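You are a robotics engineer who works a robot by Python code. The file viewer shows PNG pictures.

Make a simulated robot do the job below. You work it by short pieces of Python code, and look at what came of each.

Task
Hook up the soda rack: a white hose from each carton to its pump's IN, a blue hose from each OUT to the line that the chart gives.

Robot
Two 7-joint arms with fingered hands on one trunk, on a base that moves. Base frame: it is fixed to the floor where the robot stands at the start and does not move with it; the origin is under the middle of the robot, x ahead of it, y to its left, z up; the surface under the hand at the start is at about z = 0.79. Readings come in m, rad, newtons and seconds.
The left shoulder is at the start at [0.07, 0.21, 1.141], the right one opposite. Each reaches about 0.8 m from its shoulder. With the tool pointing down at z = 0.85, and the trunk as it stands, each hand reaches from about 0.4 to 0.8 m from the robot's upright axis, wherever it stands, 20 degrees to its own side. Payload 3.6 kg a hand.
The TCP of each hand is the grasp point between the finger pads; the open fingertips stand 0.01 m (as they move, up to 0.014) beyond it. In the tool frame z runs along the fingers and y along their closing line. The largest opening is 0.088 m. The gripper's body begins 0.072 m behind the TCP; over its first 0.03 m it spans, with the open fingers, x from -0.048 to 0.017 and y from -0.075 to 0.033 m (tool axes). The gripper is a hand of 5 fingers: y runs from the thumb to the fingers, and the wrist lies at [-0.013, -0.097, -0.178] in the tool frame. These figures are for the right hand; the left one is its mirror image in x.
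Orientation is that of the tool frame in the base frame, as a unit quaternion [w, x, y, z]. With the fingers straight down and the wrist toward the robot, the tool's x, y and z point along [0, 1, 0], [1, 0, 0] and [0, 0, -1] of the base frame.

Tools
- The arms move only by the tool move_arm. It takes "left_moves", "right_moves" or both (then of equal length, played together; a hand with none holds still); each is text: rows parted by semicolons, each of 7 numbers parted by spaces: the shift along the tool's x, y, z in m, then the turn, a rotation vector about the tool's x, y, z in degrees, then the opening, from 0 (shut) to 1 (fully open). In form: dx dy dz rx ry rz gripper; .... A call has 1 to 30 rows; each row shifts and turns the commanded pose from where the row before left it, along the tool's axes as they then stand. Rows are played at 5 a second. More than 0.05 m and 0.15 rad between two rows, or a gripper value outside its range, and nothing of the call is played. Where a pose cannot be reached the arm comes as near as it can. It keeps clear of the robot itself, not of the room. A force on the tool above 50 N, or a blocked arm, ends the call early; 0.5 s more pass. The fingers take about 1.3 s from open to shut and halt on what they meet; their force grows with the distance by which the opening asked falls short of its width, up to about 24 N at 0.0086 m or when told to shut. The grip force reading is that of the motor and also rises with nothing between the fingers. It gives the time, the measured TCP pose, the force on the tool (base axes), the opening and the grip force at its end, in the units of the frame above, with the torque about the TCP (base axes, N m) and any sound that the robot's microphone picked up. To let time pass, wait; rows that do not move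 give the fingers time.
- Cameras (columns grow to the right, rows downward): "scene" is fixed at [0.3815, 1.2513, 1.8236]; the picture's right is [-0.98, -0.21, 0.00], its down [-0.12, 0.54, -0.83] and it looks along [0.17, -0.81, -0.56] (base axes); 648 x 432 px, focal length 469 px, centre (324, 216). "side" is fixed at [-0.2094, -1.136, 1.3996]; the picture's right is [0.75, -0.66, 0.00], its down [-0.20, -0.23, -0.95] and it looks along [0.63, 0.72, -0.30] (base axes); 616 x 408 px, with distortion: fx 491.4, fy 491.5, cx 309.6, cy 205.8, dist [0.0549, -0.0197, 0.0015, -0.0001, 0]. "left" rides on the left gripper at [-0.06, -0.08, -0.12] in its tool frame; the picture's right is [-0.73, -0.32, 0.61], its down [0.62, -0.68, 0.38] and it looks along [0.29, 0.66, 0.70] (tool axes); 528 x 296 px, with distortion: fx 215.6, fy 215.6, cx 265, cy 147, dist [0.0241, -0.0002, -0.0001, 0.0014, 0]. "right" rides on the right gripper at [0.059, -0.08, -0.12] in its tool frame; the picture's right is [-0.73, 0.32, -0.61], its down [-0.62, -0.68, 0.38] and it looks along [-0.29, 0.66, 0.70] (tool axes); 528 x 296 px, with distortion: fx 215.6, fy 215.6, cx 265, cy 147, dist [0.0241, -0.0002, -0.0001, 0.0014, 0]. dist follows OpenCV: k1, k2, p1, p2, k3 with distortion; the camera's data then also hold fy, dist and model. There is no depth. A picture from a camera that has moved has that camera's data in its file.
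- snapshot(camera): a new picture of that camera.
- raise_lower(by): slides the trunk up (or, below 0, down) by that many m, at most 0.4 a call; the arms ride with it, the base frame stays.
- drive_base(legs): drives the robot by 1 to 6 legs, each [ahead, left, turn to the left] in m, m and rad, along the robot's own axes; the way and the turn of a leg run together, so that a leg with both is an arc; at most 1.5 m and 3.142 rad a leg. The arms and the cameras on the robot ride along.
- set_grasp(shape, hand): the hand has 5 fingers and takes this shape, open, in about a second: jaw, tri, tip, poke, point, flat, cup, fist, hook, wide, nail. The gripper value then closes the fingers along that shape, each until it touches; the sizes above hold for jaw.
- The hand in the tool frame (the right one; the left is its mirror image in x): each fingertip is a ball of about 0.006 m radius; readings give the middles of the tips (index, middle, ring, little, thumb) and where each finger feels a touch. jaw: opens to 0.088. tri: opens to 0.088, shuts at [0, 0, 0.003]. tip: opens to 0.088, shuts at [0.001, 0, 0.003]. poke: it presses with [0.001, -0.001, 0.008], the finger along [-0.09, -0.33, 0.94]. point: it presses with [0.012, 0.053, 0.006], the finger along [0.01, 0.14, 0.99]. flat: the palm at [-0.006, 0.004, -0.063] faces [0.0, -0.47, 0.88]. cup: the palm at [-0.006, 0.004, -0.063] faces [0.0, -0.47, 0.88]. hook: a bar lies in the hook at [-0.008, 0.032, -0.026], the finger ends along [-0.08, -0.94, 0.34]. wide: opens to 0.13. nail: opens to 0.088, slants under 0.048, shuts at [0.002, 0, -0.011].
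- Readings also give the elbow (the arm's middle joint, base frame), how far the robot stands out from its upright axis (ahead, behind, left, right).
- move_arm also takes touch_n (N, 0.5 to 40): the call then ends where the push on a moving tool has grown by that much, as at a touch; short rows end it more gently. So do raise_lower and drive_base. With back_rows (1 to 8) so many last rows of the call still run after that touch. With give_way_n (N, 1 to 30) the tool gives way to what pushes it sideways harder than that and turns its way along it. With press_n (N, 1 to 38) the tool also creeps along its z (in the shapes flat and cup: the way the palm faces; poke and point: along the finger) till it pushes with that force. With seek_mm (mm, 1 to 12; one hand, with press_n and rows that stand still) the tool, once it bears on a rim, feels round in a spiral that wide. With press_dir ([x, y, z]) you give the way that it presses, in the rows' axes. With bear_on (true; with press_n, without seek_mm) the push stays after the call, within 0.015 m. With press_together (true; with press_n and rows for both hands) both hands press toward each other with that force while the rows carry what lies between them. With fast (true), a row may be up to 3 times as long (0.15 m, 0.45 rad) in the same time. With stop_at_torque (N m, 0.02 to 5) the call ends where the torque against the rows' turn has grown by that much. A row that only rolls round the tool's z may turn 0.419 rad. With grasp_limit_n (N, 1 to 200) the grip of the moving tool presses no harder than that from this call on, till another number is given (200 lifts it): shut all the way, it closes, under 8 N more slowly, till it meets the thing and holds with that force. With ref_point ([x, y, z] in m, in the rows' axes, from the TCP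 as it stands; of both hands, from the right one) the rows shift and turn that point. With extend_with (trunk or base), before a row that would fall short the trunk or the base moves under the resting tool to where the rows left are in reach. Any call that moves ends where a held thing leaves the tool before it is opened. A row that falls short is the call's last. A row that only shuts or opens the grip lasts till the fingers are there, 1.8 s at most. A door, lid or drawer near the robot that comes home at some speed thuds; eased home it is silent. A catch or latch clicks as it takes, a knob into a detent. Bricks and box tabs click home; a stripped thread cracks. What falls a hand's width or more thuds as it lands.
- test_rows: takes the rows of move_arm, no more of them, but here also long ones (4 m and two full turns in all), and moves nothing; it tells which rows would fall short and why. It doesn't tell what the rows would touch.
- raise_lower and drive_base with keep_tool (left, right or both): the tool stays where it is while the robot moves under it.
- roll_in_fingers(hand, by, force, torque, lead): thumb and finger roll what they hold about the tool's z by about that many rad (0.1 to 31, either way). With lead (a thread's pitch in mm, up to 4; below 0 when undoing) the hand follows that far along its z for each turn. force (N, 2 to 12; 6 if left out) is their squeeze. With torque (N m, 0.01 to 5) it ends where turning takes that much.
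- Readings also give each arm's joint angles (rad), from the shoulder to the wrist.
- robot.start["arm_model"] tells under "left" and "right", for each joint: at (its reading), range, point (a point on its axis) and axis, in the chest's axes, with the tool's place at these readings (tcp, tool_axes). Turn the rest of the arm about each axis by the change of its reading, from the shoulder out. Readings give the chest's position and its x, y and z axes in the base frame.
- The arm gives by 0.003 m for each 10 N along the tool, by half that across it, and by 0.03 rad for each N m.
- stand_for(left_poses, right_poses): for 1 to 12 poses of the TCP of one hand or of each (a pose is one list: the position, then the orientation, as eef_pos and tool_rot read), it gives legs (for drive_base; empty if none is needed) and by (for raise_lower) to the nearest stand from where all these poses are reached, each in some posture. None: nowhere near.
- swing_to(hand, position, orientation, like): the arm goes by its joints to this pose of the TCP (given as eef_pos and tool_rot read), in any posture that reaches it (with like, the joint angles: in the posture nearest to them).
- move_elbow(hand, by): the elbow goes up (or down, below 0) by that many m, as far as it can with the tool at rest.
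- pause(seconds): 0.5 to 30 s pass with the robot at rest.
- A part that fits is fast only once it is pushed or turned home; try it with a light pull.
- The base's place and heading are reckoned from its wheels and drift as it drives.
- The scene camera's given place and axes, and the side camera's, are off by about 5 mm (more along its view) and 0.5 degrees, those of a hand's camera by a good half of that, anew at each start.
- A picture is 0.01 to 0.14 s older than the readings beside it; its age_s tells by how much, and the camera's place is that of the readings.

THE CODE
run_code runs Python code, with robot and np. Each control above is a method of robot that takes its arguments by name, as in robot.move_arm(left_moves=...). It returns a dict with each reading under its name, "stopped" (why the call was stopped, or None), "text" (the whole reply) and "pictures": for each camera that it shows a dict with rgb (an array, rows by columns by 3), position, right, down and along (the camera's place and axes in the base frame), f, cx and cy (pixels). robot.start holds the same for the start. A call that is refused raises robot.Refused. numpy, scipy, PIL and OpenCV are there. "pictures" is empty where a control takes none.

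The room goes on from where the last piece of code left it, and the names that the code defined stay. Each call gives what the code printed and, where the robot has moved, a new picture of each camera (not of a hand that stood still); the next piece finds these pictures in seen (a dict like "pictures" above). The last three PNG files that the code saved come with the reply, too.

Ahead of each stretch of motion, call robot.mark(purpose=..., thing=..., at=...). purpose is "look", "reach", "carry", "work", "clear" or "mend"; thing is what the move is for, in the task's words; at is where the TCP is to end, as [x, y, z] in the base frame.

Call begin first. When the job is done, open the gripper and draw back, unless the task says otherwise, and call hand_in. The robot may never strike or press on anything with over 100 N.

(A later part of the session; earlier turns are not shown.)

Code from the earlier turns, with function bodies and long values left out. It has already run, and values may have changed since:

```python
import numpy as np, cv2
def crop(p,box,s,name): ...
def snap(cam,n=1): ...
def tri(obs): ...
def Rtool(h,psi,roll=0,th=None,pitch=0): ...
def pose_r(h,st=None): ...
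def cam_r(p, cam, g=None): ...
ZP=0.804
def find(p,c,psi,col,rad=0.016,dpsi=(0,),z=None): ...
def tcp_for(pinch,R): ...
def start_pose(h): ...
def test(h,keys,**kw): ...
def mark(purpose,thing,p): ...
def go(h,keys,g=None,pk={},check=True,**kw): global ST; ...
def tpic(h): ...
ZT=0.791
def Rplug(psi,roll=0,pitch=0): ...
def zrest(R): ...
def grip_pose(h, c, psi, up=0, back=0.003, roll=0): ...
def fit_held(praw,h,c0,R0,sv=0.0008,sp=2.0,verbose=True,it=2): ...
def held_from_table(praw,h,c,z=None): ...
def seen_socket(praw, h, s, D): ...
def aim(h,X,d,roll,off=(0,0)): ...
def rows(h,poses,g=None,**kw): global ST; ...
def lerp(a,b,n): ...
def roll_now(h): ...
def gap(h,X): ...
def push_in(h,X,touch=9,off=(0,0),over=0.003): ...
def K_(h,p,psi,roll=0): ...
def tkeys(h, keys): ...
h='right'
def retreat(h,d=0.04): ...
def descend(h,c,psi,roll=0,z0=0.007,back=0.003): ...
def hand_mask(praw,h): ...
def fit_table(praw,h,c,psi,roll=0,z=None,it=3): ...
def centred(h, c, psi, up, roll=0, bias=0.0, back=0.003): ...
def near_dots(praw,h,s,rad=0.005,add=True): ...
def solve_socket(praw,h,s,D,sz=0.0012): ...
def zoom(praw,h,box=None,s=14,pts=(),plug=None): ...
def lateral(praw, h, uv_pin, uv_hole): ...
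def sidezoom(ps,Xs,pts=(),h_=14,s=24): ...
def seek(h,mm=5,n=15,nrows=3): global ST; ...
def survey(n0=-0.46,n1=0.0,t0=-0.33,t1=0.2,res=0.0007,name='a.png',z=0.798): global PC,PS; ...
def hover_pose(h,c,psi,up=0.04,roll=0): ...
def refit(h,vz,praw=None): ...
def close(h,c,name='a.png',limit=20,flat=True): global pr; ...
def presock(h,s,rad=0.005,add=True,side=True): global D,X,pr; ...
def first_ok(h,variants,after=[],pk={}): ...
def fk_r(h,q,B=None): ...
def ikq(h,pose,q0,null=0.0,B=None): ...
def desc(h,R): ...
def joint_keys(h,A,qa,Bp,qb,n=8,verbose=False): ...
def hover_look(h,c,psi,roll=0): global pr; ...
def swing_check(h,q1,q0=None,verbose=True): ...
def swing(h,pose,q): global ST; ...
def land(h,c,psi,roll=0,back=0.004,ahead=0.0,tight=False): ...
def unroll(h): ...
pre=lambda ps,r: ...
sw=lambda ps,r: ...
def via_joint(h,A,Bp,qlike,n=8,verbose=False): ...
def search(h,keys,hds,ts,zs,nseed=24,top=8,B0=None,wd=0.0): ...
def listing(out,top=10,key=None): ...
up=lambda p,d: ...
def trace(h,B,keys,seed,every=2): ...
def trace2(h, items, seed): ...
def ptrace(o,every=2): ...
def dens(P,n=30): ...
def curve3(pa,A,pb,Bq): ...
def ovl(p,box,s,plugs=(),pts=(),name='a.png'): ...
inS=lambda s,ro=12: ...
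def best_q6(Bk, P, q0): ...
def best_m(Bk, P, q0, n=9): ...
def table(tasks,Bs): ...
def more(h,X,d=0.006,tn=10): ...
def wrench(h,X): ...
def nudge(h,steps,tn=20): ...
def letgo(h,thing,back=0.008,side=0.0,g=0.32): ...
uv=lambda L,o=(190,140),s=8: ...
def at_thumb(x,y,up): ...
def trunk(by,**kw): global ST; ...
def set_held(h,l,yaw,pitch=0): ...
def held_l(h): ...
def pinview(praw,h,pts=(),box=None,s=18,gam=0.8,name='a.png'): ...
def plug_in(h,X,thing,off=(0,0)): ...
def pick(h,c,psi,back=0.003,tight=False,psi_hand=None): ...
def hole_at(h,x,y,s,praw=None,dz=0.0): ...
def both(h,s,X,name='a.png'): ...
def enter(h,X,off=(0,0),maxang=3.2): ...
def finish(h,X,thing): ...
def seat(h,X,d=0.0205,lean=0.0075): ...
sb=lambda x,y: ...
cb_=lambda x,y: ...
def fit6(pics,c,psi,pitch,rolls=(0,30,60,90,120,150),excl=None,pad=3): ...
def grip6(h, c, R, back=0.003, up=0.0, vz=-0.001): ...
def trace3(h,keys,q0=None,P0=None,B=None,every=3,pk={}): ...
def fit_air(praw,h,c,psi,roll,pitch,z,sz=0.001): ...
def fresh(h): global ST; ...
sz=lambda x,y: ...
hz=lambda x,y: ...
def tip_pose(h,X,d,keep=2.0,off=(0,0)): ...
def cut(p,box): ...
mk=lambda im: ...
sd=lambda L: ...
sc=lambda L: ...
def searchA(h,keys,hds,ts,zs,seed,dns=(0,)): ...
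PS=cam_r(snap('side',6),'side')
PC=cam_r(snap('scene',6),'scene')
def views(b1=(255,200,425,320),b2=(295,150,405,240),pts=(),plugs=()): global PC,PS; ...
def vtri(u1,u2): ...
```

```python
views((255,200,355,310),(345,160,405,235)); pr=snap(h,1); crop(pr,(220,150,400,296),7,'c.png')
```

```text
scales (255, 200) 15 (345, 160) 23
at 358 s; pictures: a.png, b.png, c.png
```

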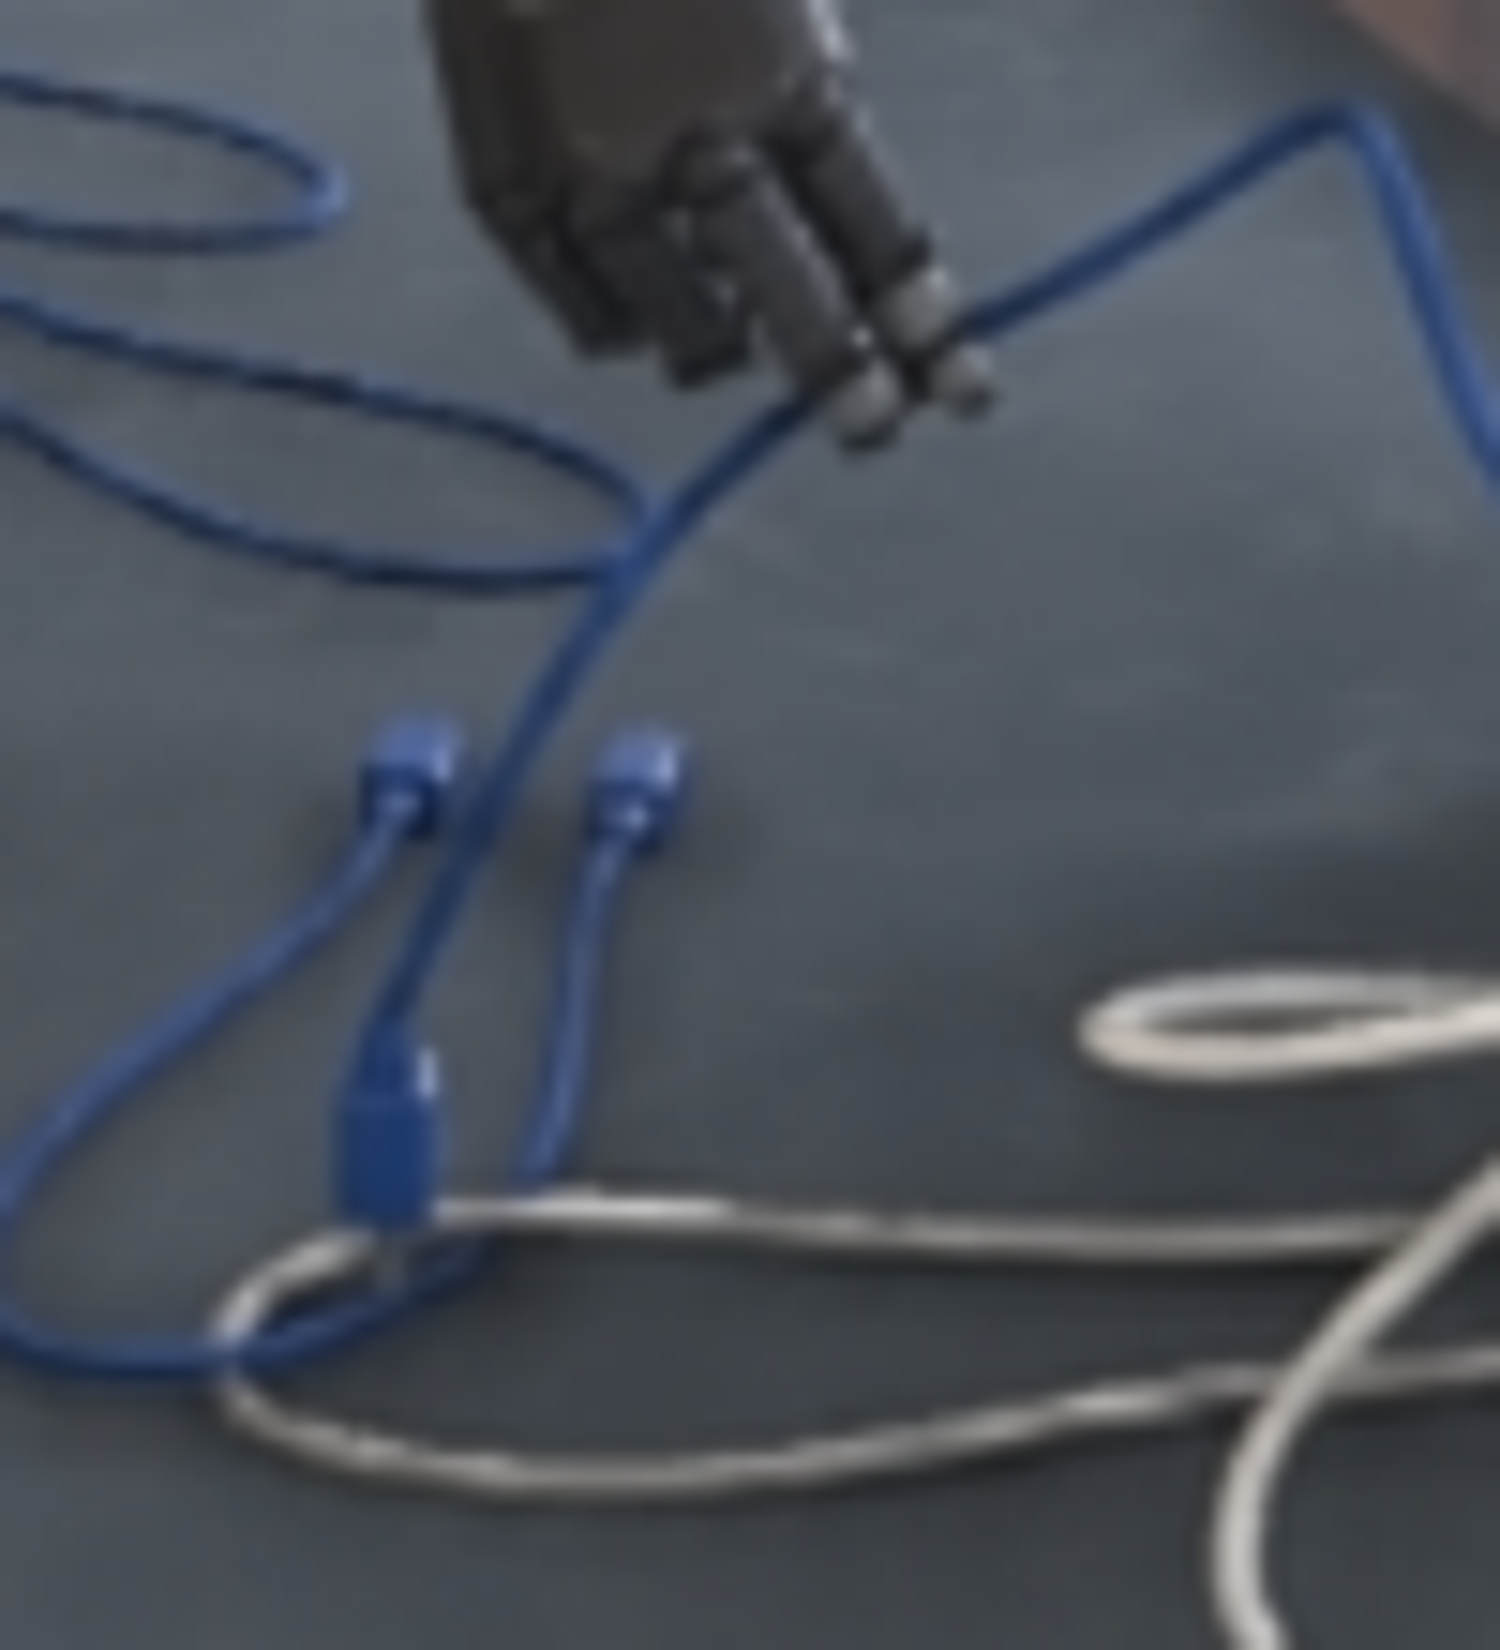

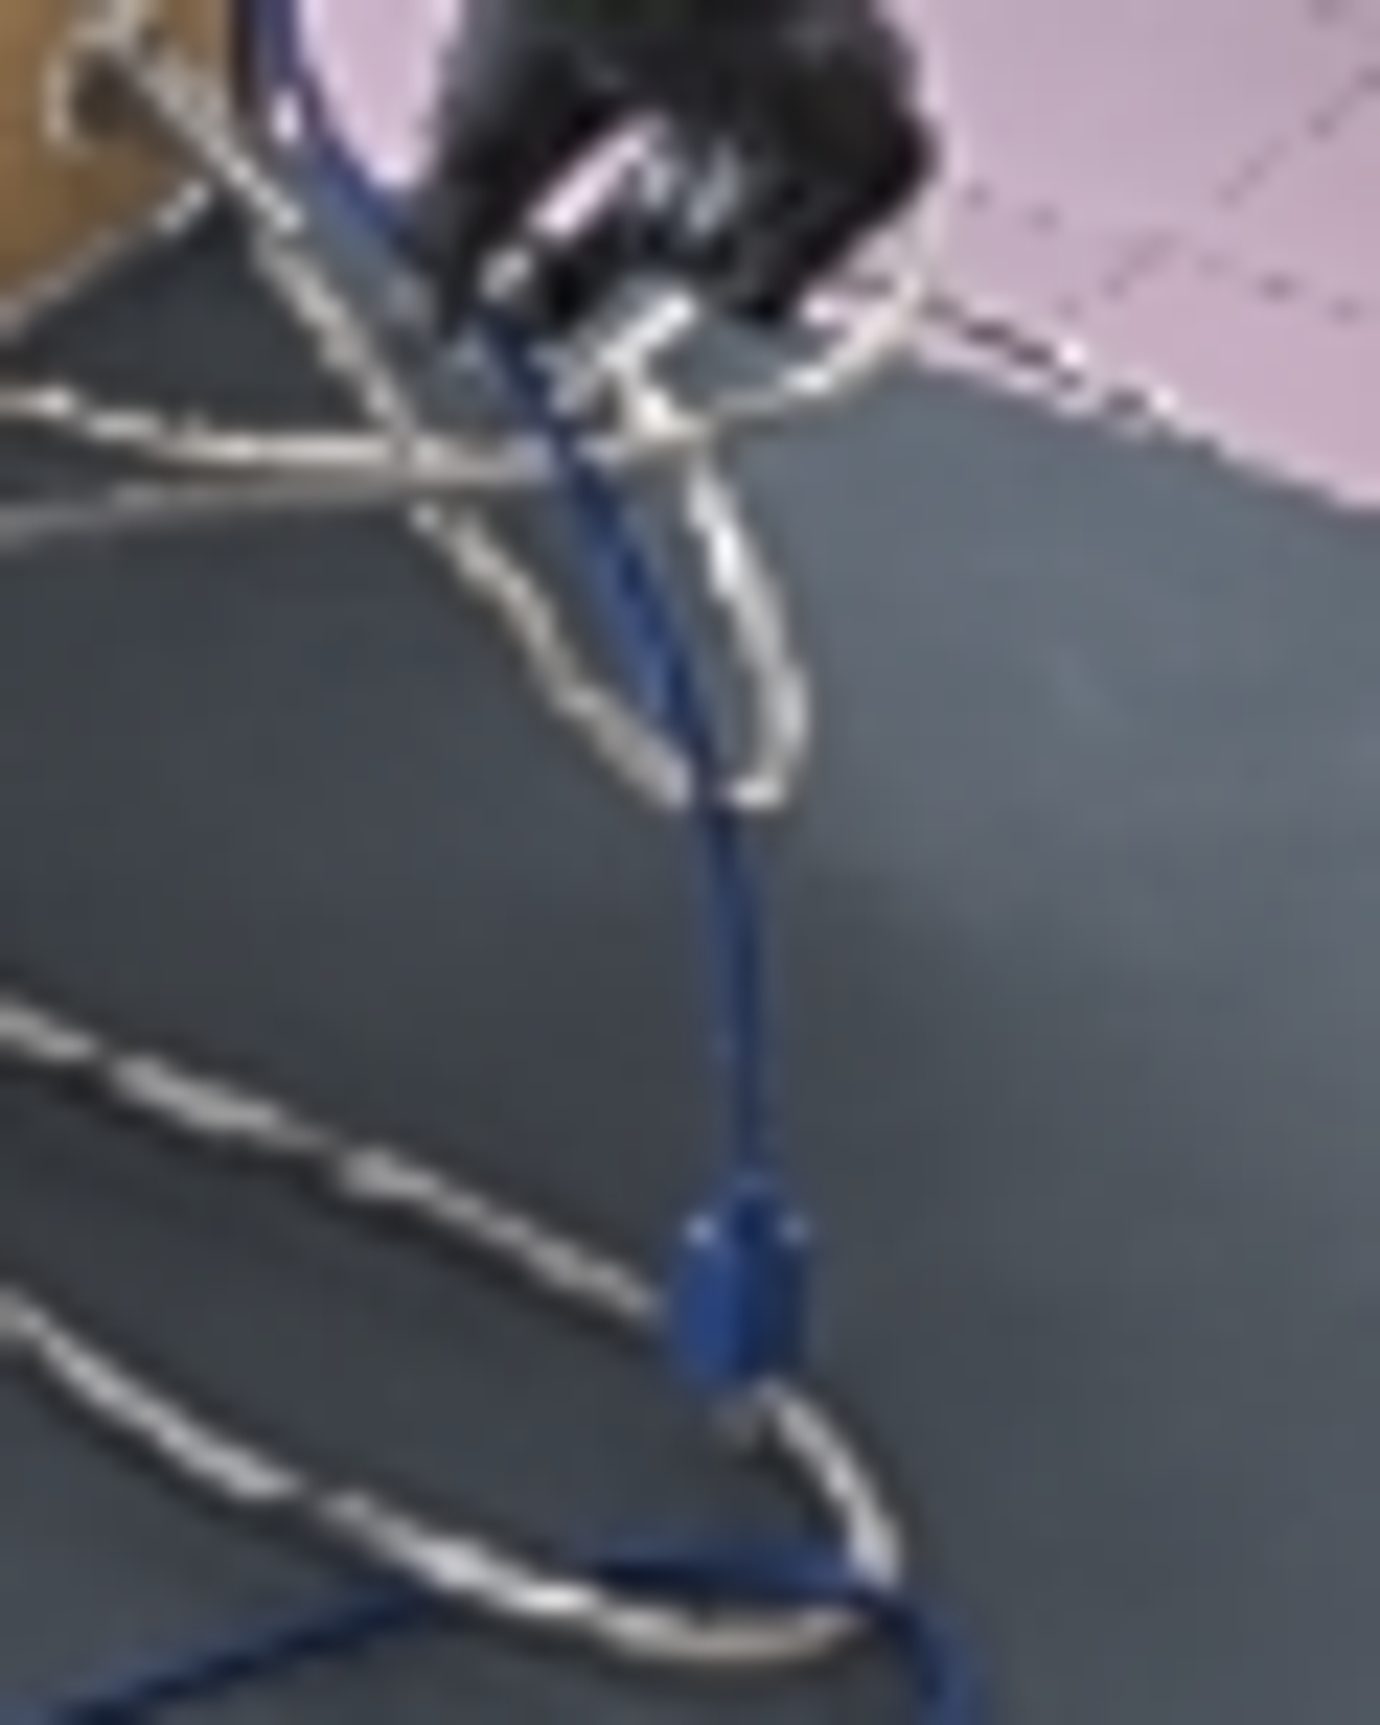

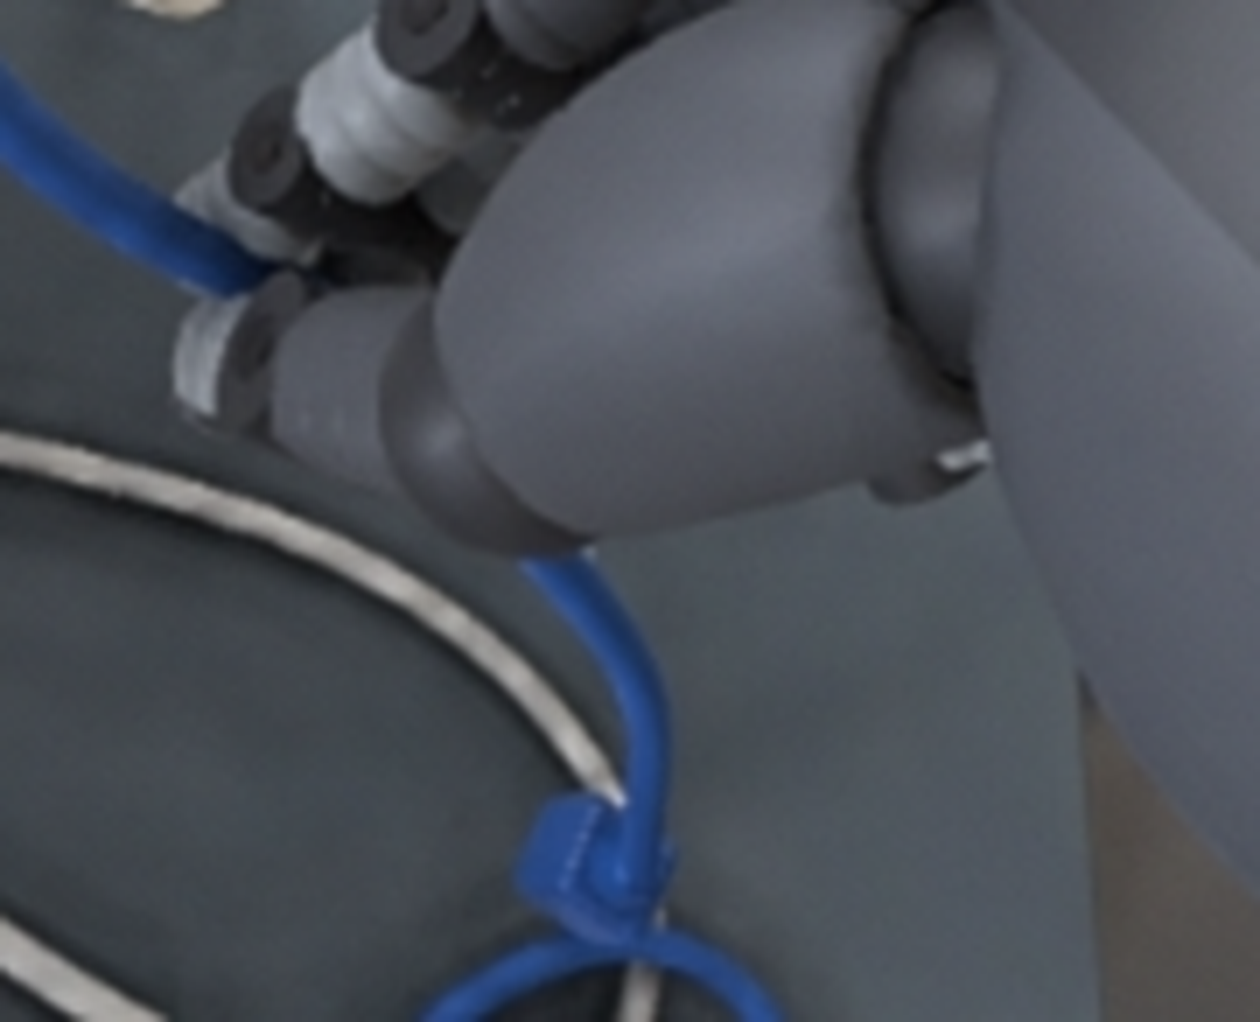

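```python
tip=vtri((388,1290),(738,1430)); pt,R=pose_r(h); off=tip-pt; print(off)
T=np.array([-0.39,-0.06,ZT]); p1=T-off
keys=[K_(h,up((p1+pt)/2,0.012),345,10),K_(h,p1,340,10),K_(h,p1+[0.028,0.02,-0.014],342,10),K_(h,p1+[0.055,0.04,-0.05],348,10),K_(h,p1+[0.078,0.056,-0.095],355,10),K_(h,p1+[0.09,0.066,-0.13],360,10)]
print([k[0].round(3) for k in keys]); print(test(h,keys)); q1=trace3(h,keys,every=2)
trace3(h,[K_(h,(-0.26,0.0,0.90),340,12),K_(h,(-0.34,-0.03,0.90),260,15),hover_pose(h,(-0.365,-0.045,0.798),215,0.04),grip_pose(h,(-0.365,-0.045,0.798),215)],q0=q1,P0=keys[-1])
```

```text
[-0.3273  0.0669  0.8129] [array([ 0.2, -0.1]), array([0.1, 0.1])]
[-0.0857  0.0305 -0.1704]
[array([-0.274, -0.027,  0.987]), array([-0.306, -0.091,  0.964]), array([-0.278, -0.071,  0.95 ]), array([-0.251, -0.051,  0.914]), array([-0.228, -0.035,  0.869]), array([-0.216, -0.025,  0.834])]
right hand would fall short: row 3, 4 (row 3: joint 4 at its end (1 is at the shoulder); short by 0.005 m and 0.0 rad; another posture of the arm reaches the last pose; with extend_with the robot looks for a place from which the rows are in reach)
   0.11 [-0.27 -0.02  0.98] [-0.37  2.38 -0.19  2.4  -1.36  1.22  0.84]
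   -0.2 [-0.29 -0.07  0.96] [-0.31  2.34 -0.38  2.51 -1.51  1.15  1.01]
   0.12 [-0.26 -0.06  0.92] [-0.53  2.25 -0.3   2.39 -1.65  1.13  0.96]
   0.27 [-0.22 -0.03  0.85] [-0.89  2.19 -0.11  2.19 -1.86  1.09  0.9 ]
   0.17 [-0.22 -0.03  0.83] [-0.99  2.19 -0.06  2.14 -1.91  1.07  0.89]
  min margin -0.2 min |q6| 1.07 9 rows
   0.26 [-0.26 -0.    0.89] [-0.79  2.25 -0.01  2.22 -1.54  1.15  1.02]
   0.29 [-0.28 -0.01  0.9 ] [-0.77  2.25  0.01  2.18 -1.28  1.13  1.21]
   0.33 [-0.3  -0.02  0.9 ] [-0.73  2.2  -0.02  2.15 -1.11  1.08  1.4 ]
   0.36 [-0.33 -0.02  0.9 ] [-0.63  2.12 -0.13  2.16 -1.    1.01  1.62]
   0.35 [-0.34 -0.03  0.89] [-0.43  2.01 -0.35  2.16 -0.91  0.9   1.77]
   0.42 [-0.35 -0.05  0.86] [-0.2   1.91 -0.74  2.09 -0.67  0.75  1.64]
   0.53 [-0.36 -0.05  0.82] [-0.07  1.77 -1.01  1.99 -0.41  0.62  1.45]
   0.56 [-0.36 -0.04  0.8 ] [-0.09  1.7  -0.99  1.95 -0.46  0.6   1.5 ]
  min margin 0.21 min |q6| 0.6 22 rows
at 358 s; pictures: scene, side
```

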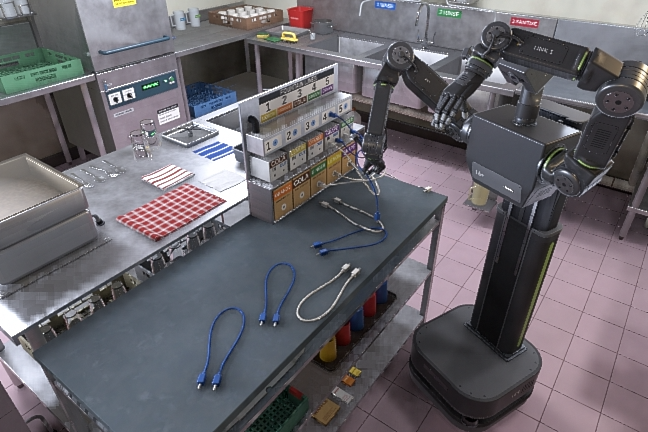

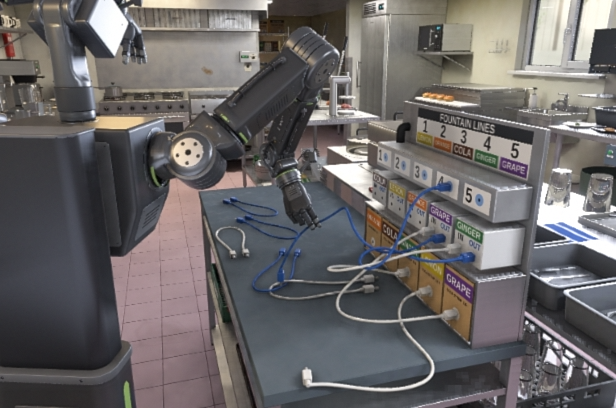

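```python
T=np.array([-0.372,-0.048,ZT]); p1=T-off
keys=[K_(h,up((p1+pt)/2,0.012),350,8),K_(h,p1,350,4),K_(h,p1+[0.028,0.02,-0.014],352,5),K_(h,p1+[0.052,0.042,-0.05],358,8),K_(h,p1+[0.068,0.062,-0.09],365,10),K_(h,p1+[0.076,0.074,-0.125],370,10)]
print([k[0].round(3) for k in keys]); print(test(h,keys)); q1=trace3(h,keys,every=2)
mark('carry','blue hose of the GRAPE pump',keys[-1][0])
go(h,keys,pk=dict(vs=0.02,blend=0.4),touch_n=8); views((225,220,385,340),(330,160,430,245))
```

```text
[array([-0.265, -0.021,  0.987]), array([-0.288, -0.079,  0.964]), array([-0.26 , -0.059,  0.95 ]), array([-0.236, -0.037,  0.914]), array([-0.219, -0.017,  0.874]), array([-0.211, -0.005,  0.839])]
every row is in reach
   0.1 [-0.27 -0.02  0.98] [-0.39  2.39 -0.2   2.41 -1.39  1.23  0.79]
   0.04 [-0.27 -0.06  0.95] [-0.44  2.35 -0.31  2.47 -1.57  1.18  0.86]
   0.21 [-0.23 -0.03  0.9 ] [-0.69  2.25 -0.21  2.31 -1.81  1.12  0.83]
   0.18 [-0.21 -0.01  0.84] [-0.98  2.21 -0.05  2.16 -2.01  1.08  0.82]
  min margin 0.02 min |q6| 1.08 8 rows
NOT MOVED: right hand would fall short: row 6, 7 (row 6: joint 4 at its end (1 is at the shoulder); short by 0.006 m and 0.0 rad; another posture of the arm reaches the last pose; with extend_with the robot looks for a place from which the rows are in reach)
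scales (225, 220) 9 (330, 160) 14
at 358 s; pictures: scene, side, a.png, b.png
```

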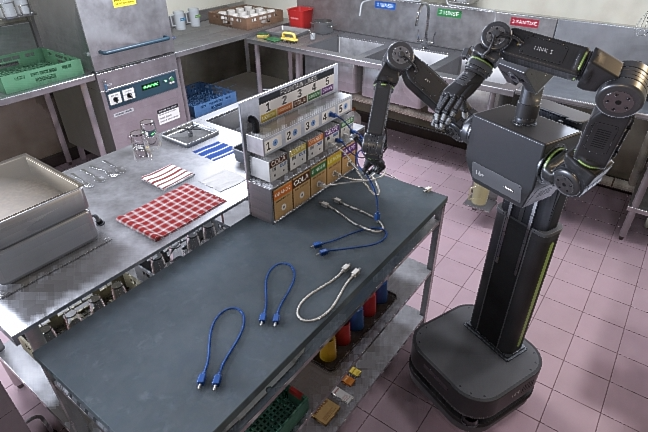

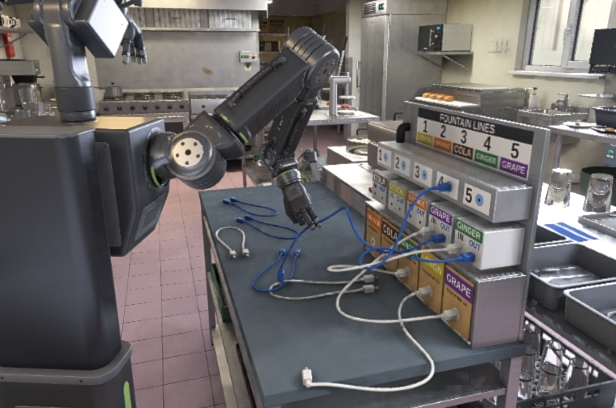

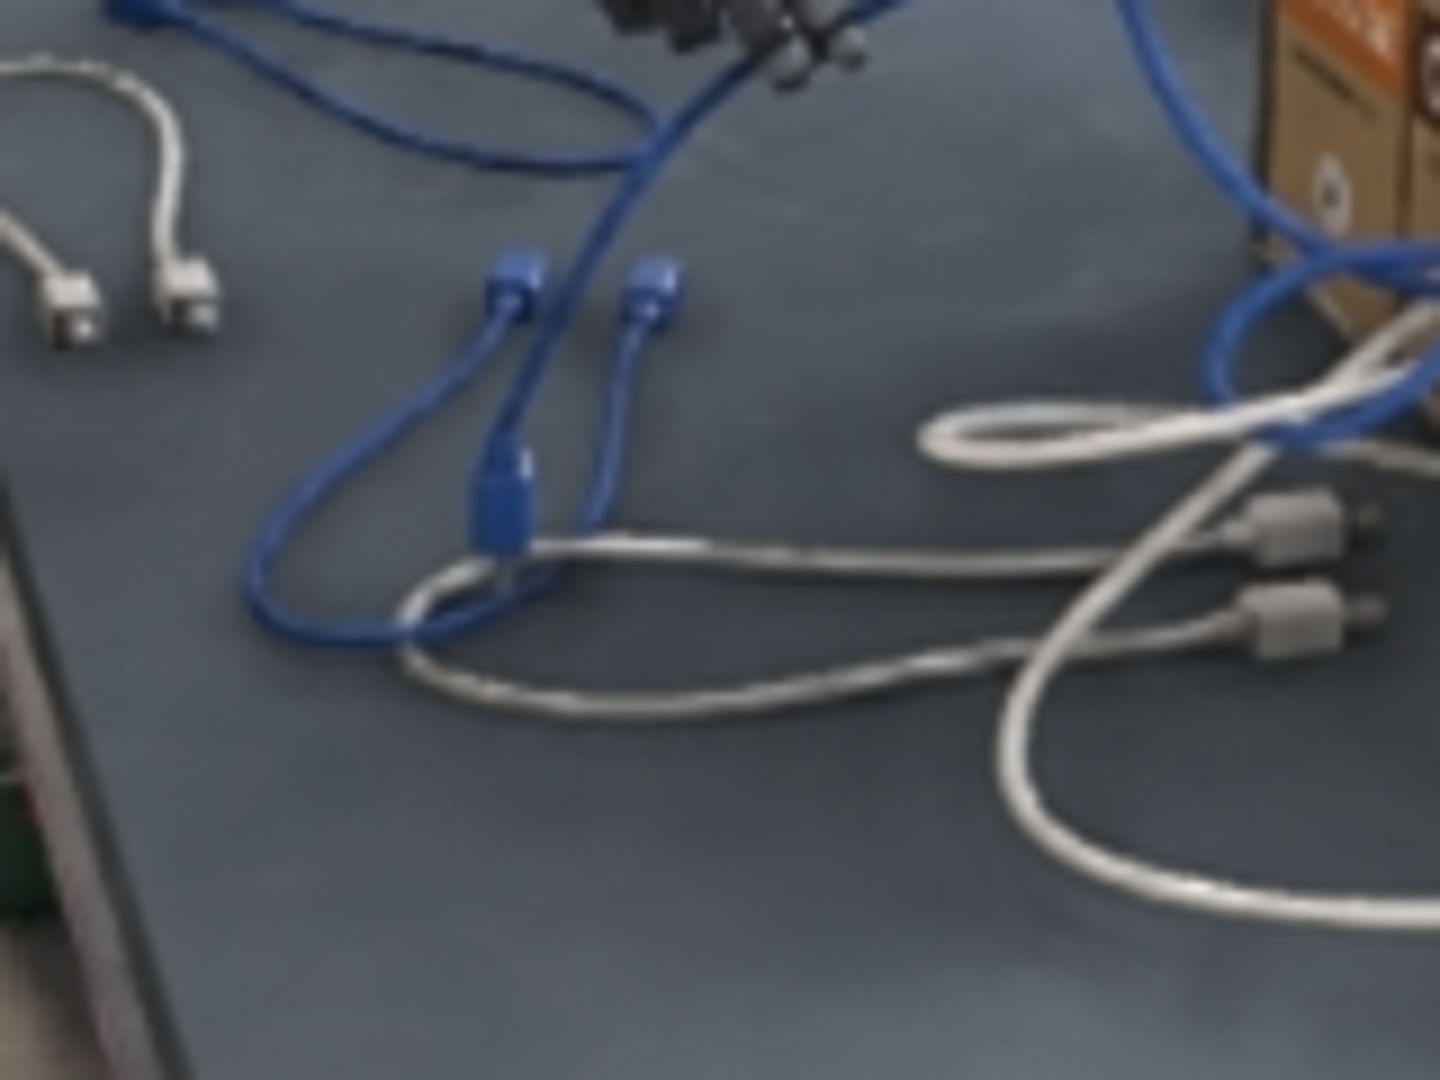

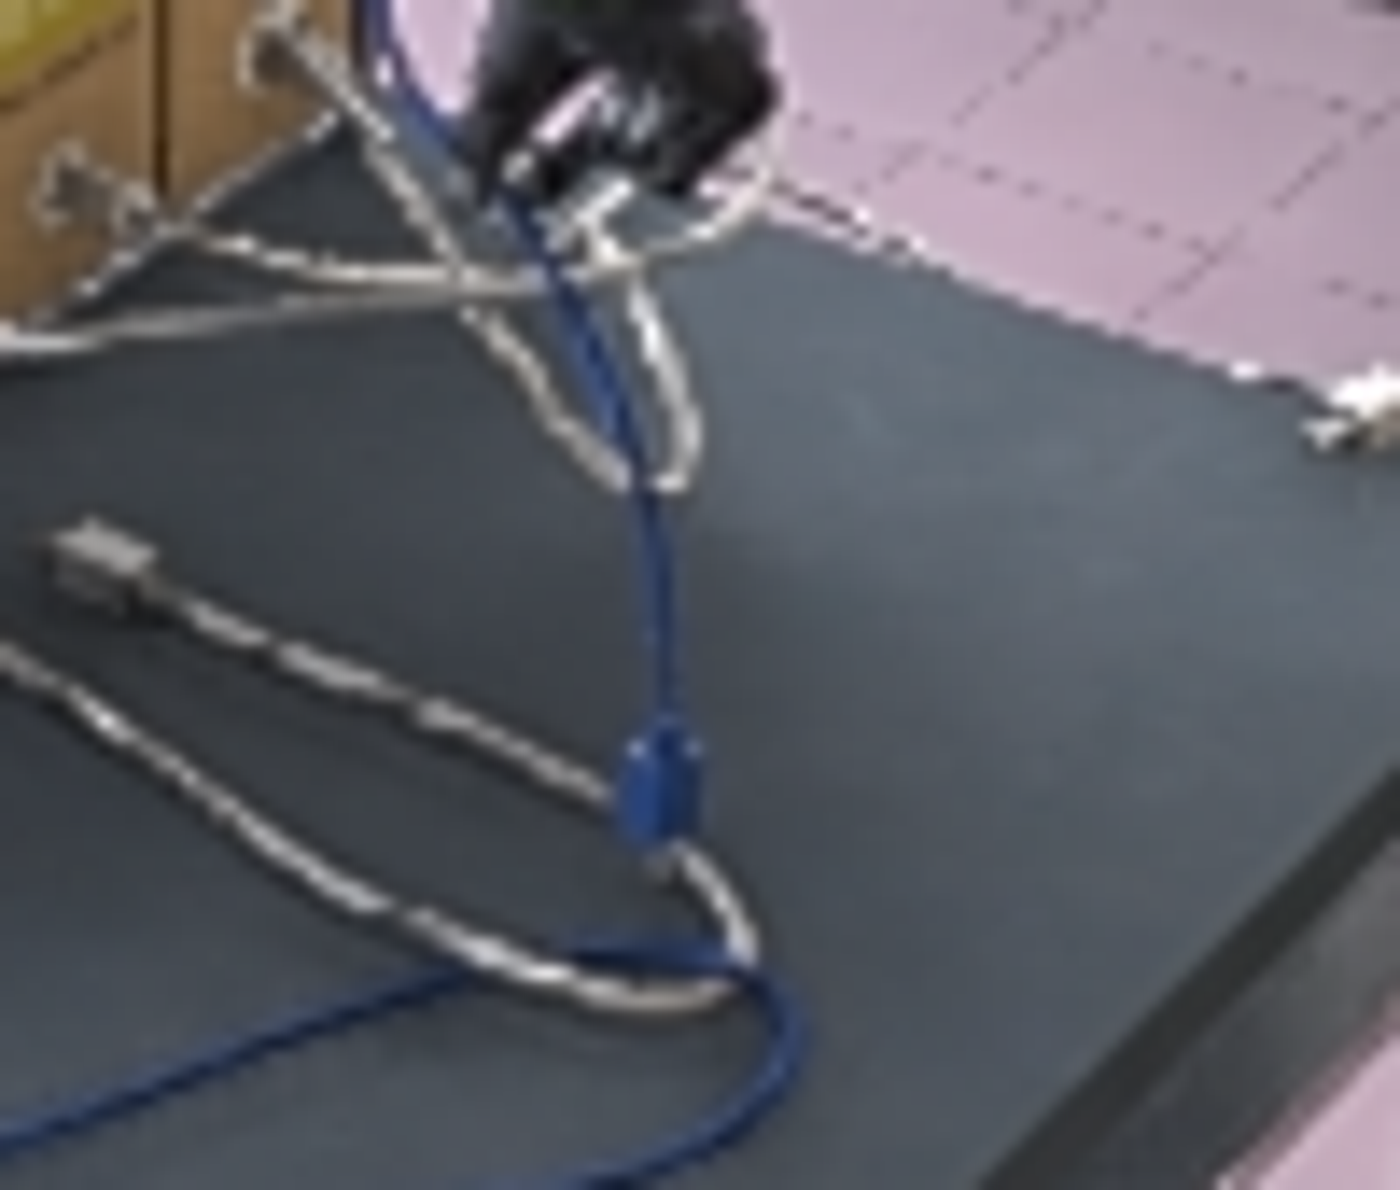

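```python
def K2(h,p,psi,roll=0,pitch=0): R=Rtool(h,psi,roll,pitch=pitch); return tcp_for(p,R),R
p1=np.array([-0.272,-0.078,0.952])
keys=[K2(h,(-0.255,-0.03,0.985),352,8,10),K2(h,p1,354,6,14),K2(h,p1+[0.026,0.02,-0.014],356,6,14),K2(h,p1+[0.046,0.042,-0.048],360,8,12),K2(h,p1+[0.058,0.062,-0.085],365,10,8),K2(h,p1+[0.064,0.074,-0.115],370,10,5)]
q1=trace3(h,keys,every=2)
mark('carry','blue hose of the GRAPE pump',keys[-1][0])
go(h,keys,pk=dict(vs=0.02,blend=0.4),touch_n=8); views((225,220,385,340),(330,160,430,245))
```

```text
0.17 [-0.26 -0.02  0.98] [-0.27  2.34 -0.3   2.34 -1.33  1.22  0.53]
   0.14 [-0.26 -0.06  0.95] [-0.25  2.28 -0.49  2.37 -1.44  1.12  0.43]
   0.3 [-0.22 -0.03  0.89] [-0.56  2.18 -0.29  2.22 -1.66  1.09  0.49]
   0.24 [-0.21 -0.    0.84] [-0.91  2.16 -0.07  2.13 -1.92  1.06  0.64]
  min margin 0.12 min |q6| 1.06 8 rows
go 16 rows; off mm [-0.5  0.6  0.5] deg [ 0.02 -0.15 -0.06]
right p [-0.2095 -0.0041  0.8403] F [-0.1 -0.4 -0.6] w 0.0002 gf 11.6 q [-0.89  2.07 -0.04  2.14 -1.96  1.14  0.63] t 369.8
scales (225, 220) 9 (330, 160) 14
at 370 s; pictures: scene, right, side, a.png, b.png
```

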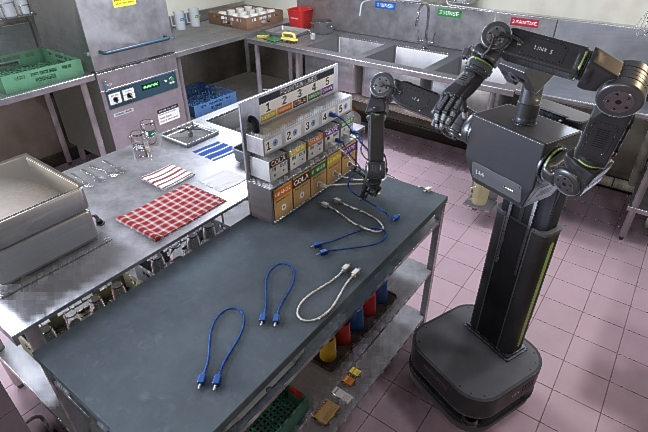

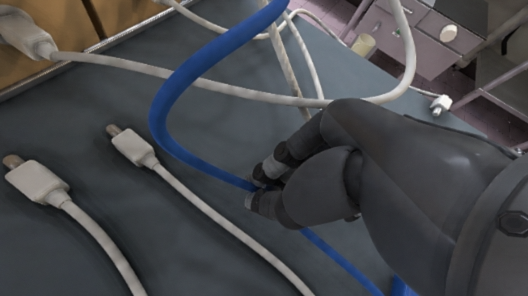

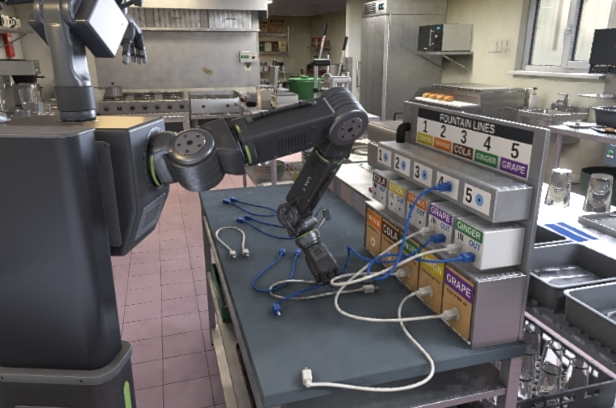

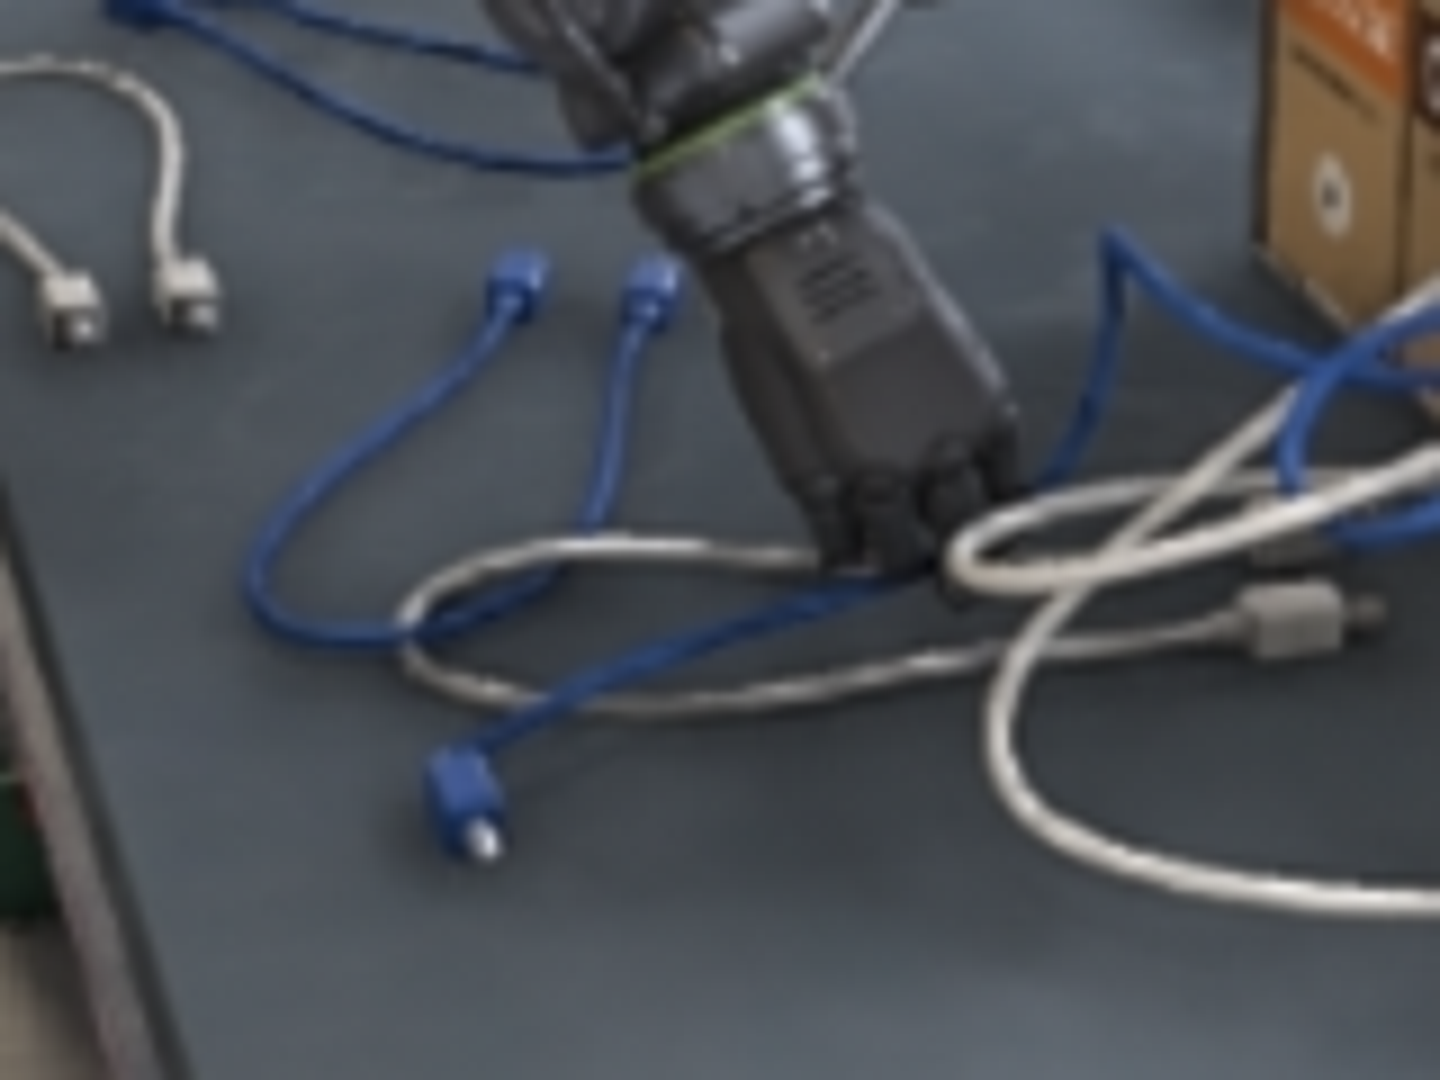

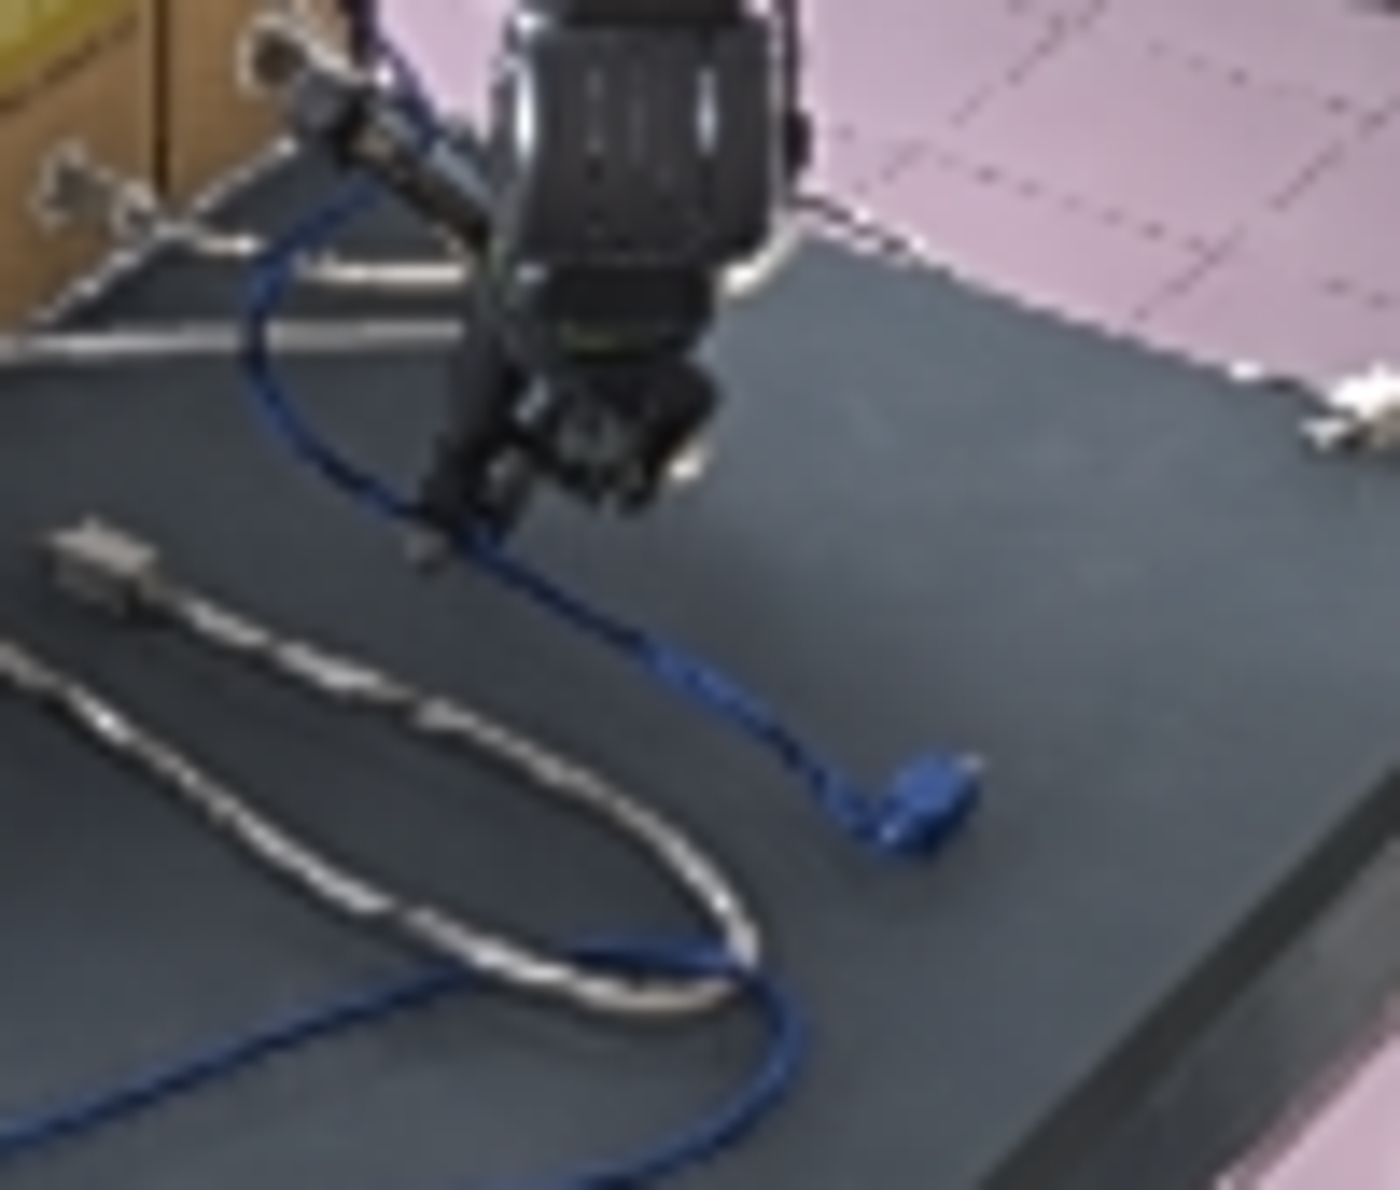

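```python
c=vtri((467,797),(935,795)); c[2]=ZP
a=start_pose(h); mark('clear','blue hose of the GRAPE pump',retreat(h)[0]); rows(h,[a],g=0.3)
mark('reach','free plug of the blue GRAPE hose',grip_pose(h,c,270)[0])
ks=[(a[0]+[-0.018,0.004,0.04],a[1]),K_(h,(-0.30,-0.005,0.885),310,10),hover_pose(h,c,270,0.05)]
trace3(h,ks+[grip_pose(h,c,270)])
go(h,ks,g=0.3)
PS=cam_r(snap('side',6),'side'); c1,ps1,e,s=find(PS,c,270,'blue',dpsi=(-20,0,20)) if False else (c,270,0,0)
c,psi=hover_look(h,c,270); crop(pr,(130,100,400,296),6,'b.png')
```

```text
[-0.3605 -0.0254  0.8016] [array([-0.2,  0.1]), array([-0.1, -0.1])]
right p [-0.2097 -0.0041  0.8404] F [0.2 0.1 0.1] w 0.0253 gf 0.0 q [-0.88  2.07 -0.05  2.14 -1.96  1.14  0.63] t 371.1
   0.27 [-0.24 -0.    0.88] [-0.8   2.21 -0.05  2.22 -1.71  1.15  0.77]
   0.28 [-0.27 -0.    0.88] [-0.86  2.26  0.04  2.16 -1.42  1.13  1.  ]
   0.27 [-0.29 -0.    0.89] [-0.89  2.26  0.08  2.11 -1.19  1.11  1.21]
   0.22 [-0.32 -0.01  0.87] [-0.93  2.18  0.08  2.02 -0.96  1.07  1.28]
   0.13 [-0.34 -0.02  0.85] [-1.02  2.08  0.07  1.93 -0.75  1.    1.31]
   -0.5 [-0.36 -0.02  0.8 ] [-1.15  2.18  0.13  1.87 -0.61  0.83  1.22]
  min margin -0.5 min |q6| 0.83 17 rows
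go 16 rows; off mm [-0.5  2.2 -1.7] deg [ 0.03  0.02 -0.24]
right p [-0.34   -0.0189  0.8493] F [-0.9 -0.7  0.5] w 0.0258 gf 0.0 q [-0.98  1.94  0.13  1.94 -0.86  1.09  1.42] t 375.2
table fit shift mm [-0.6 -8.6 -0.2] psi 311.8 e 1.1
[-0.3611 -0.034   0.798 ] 311.8 [ 19.4  18.7 -20.4]
at 375 s; pictures: scene, right, side, a.png, b.png
```

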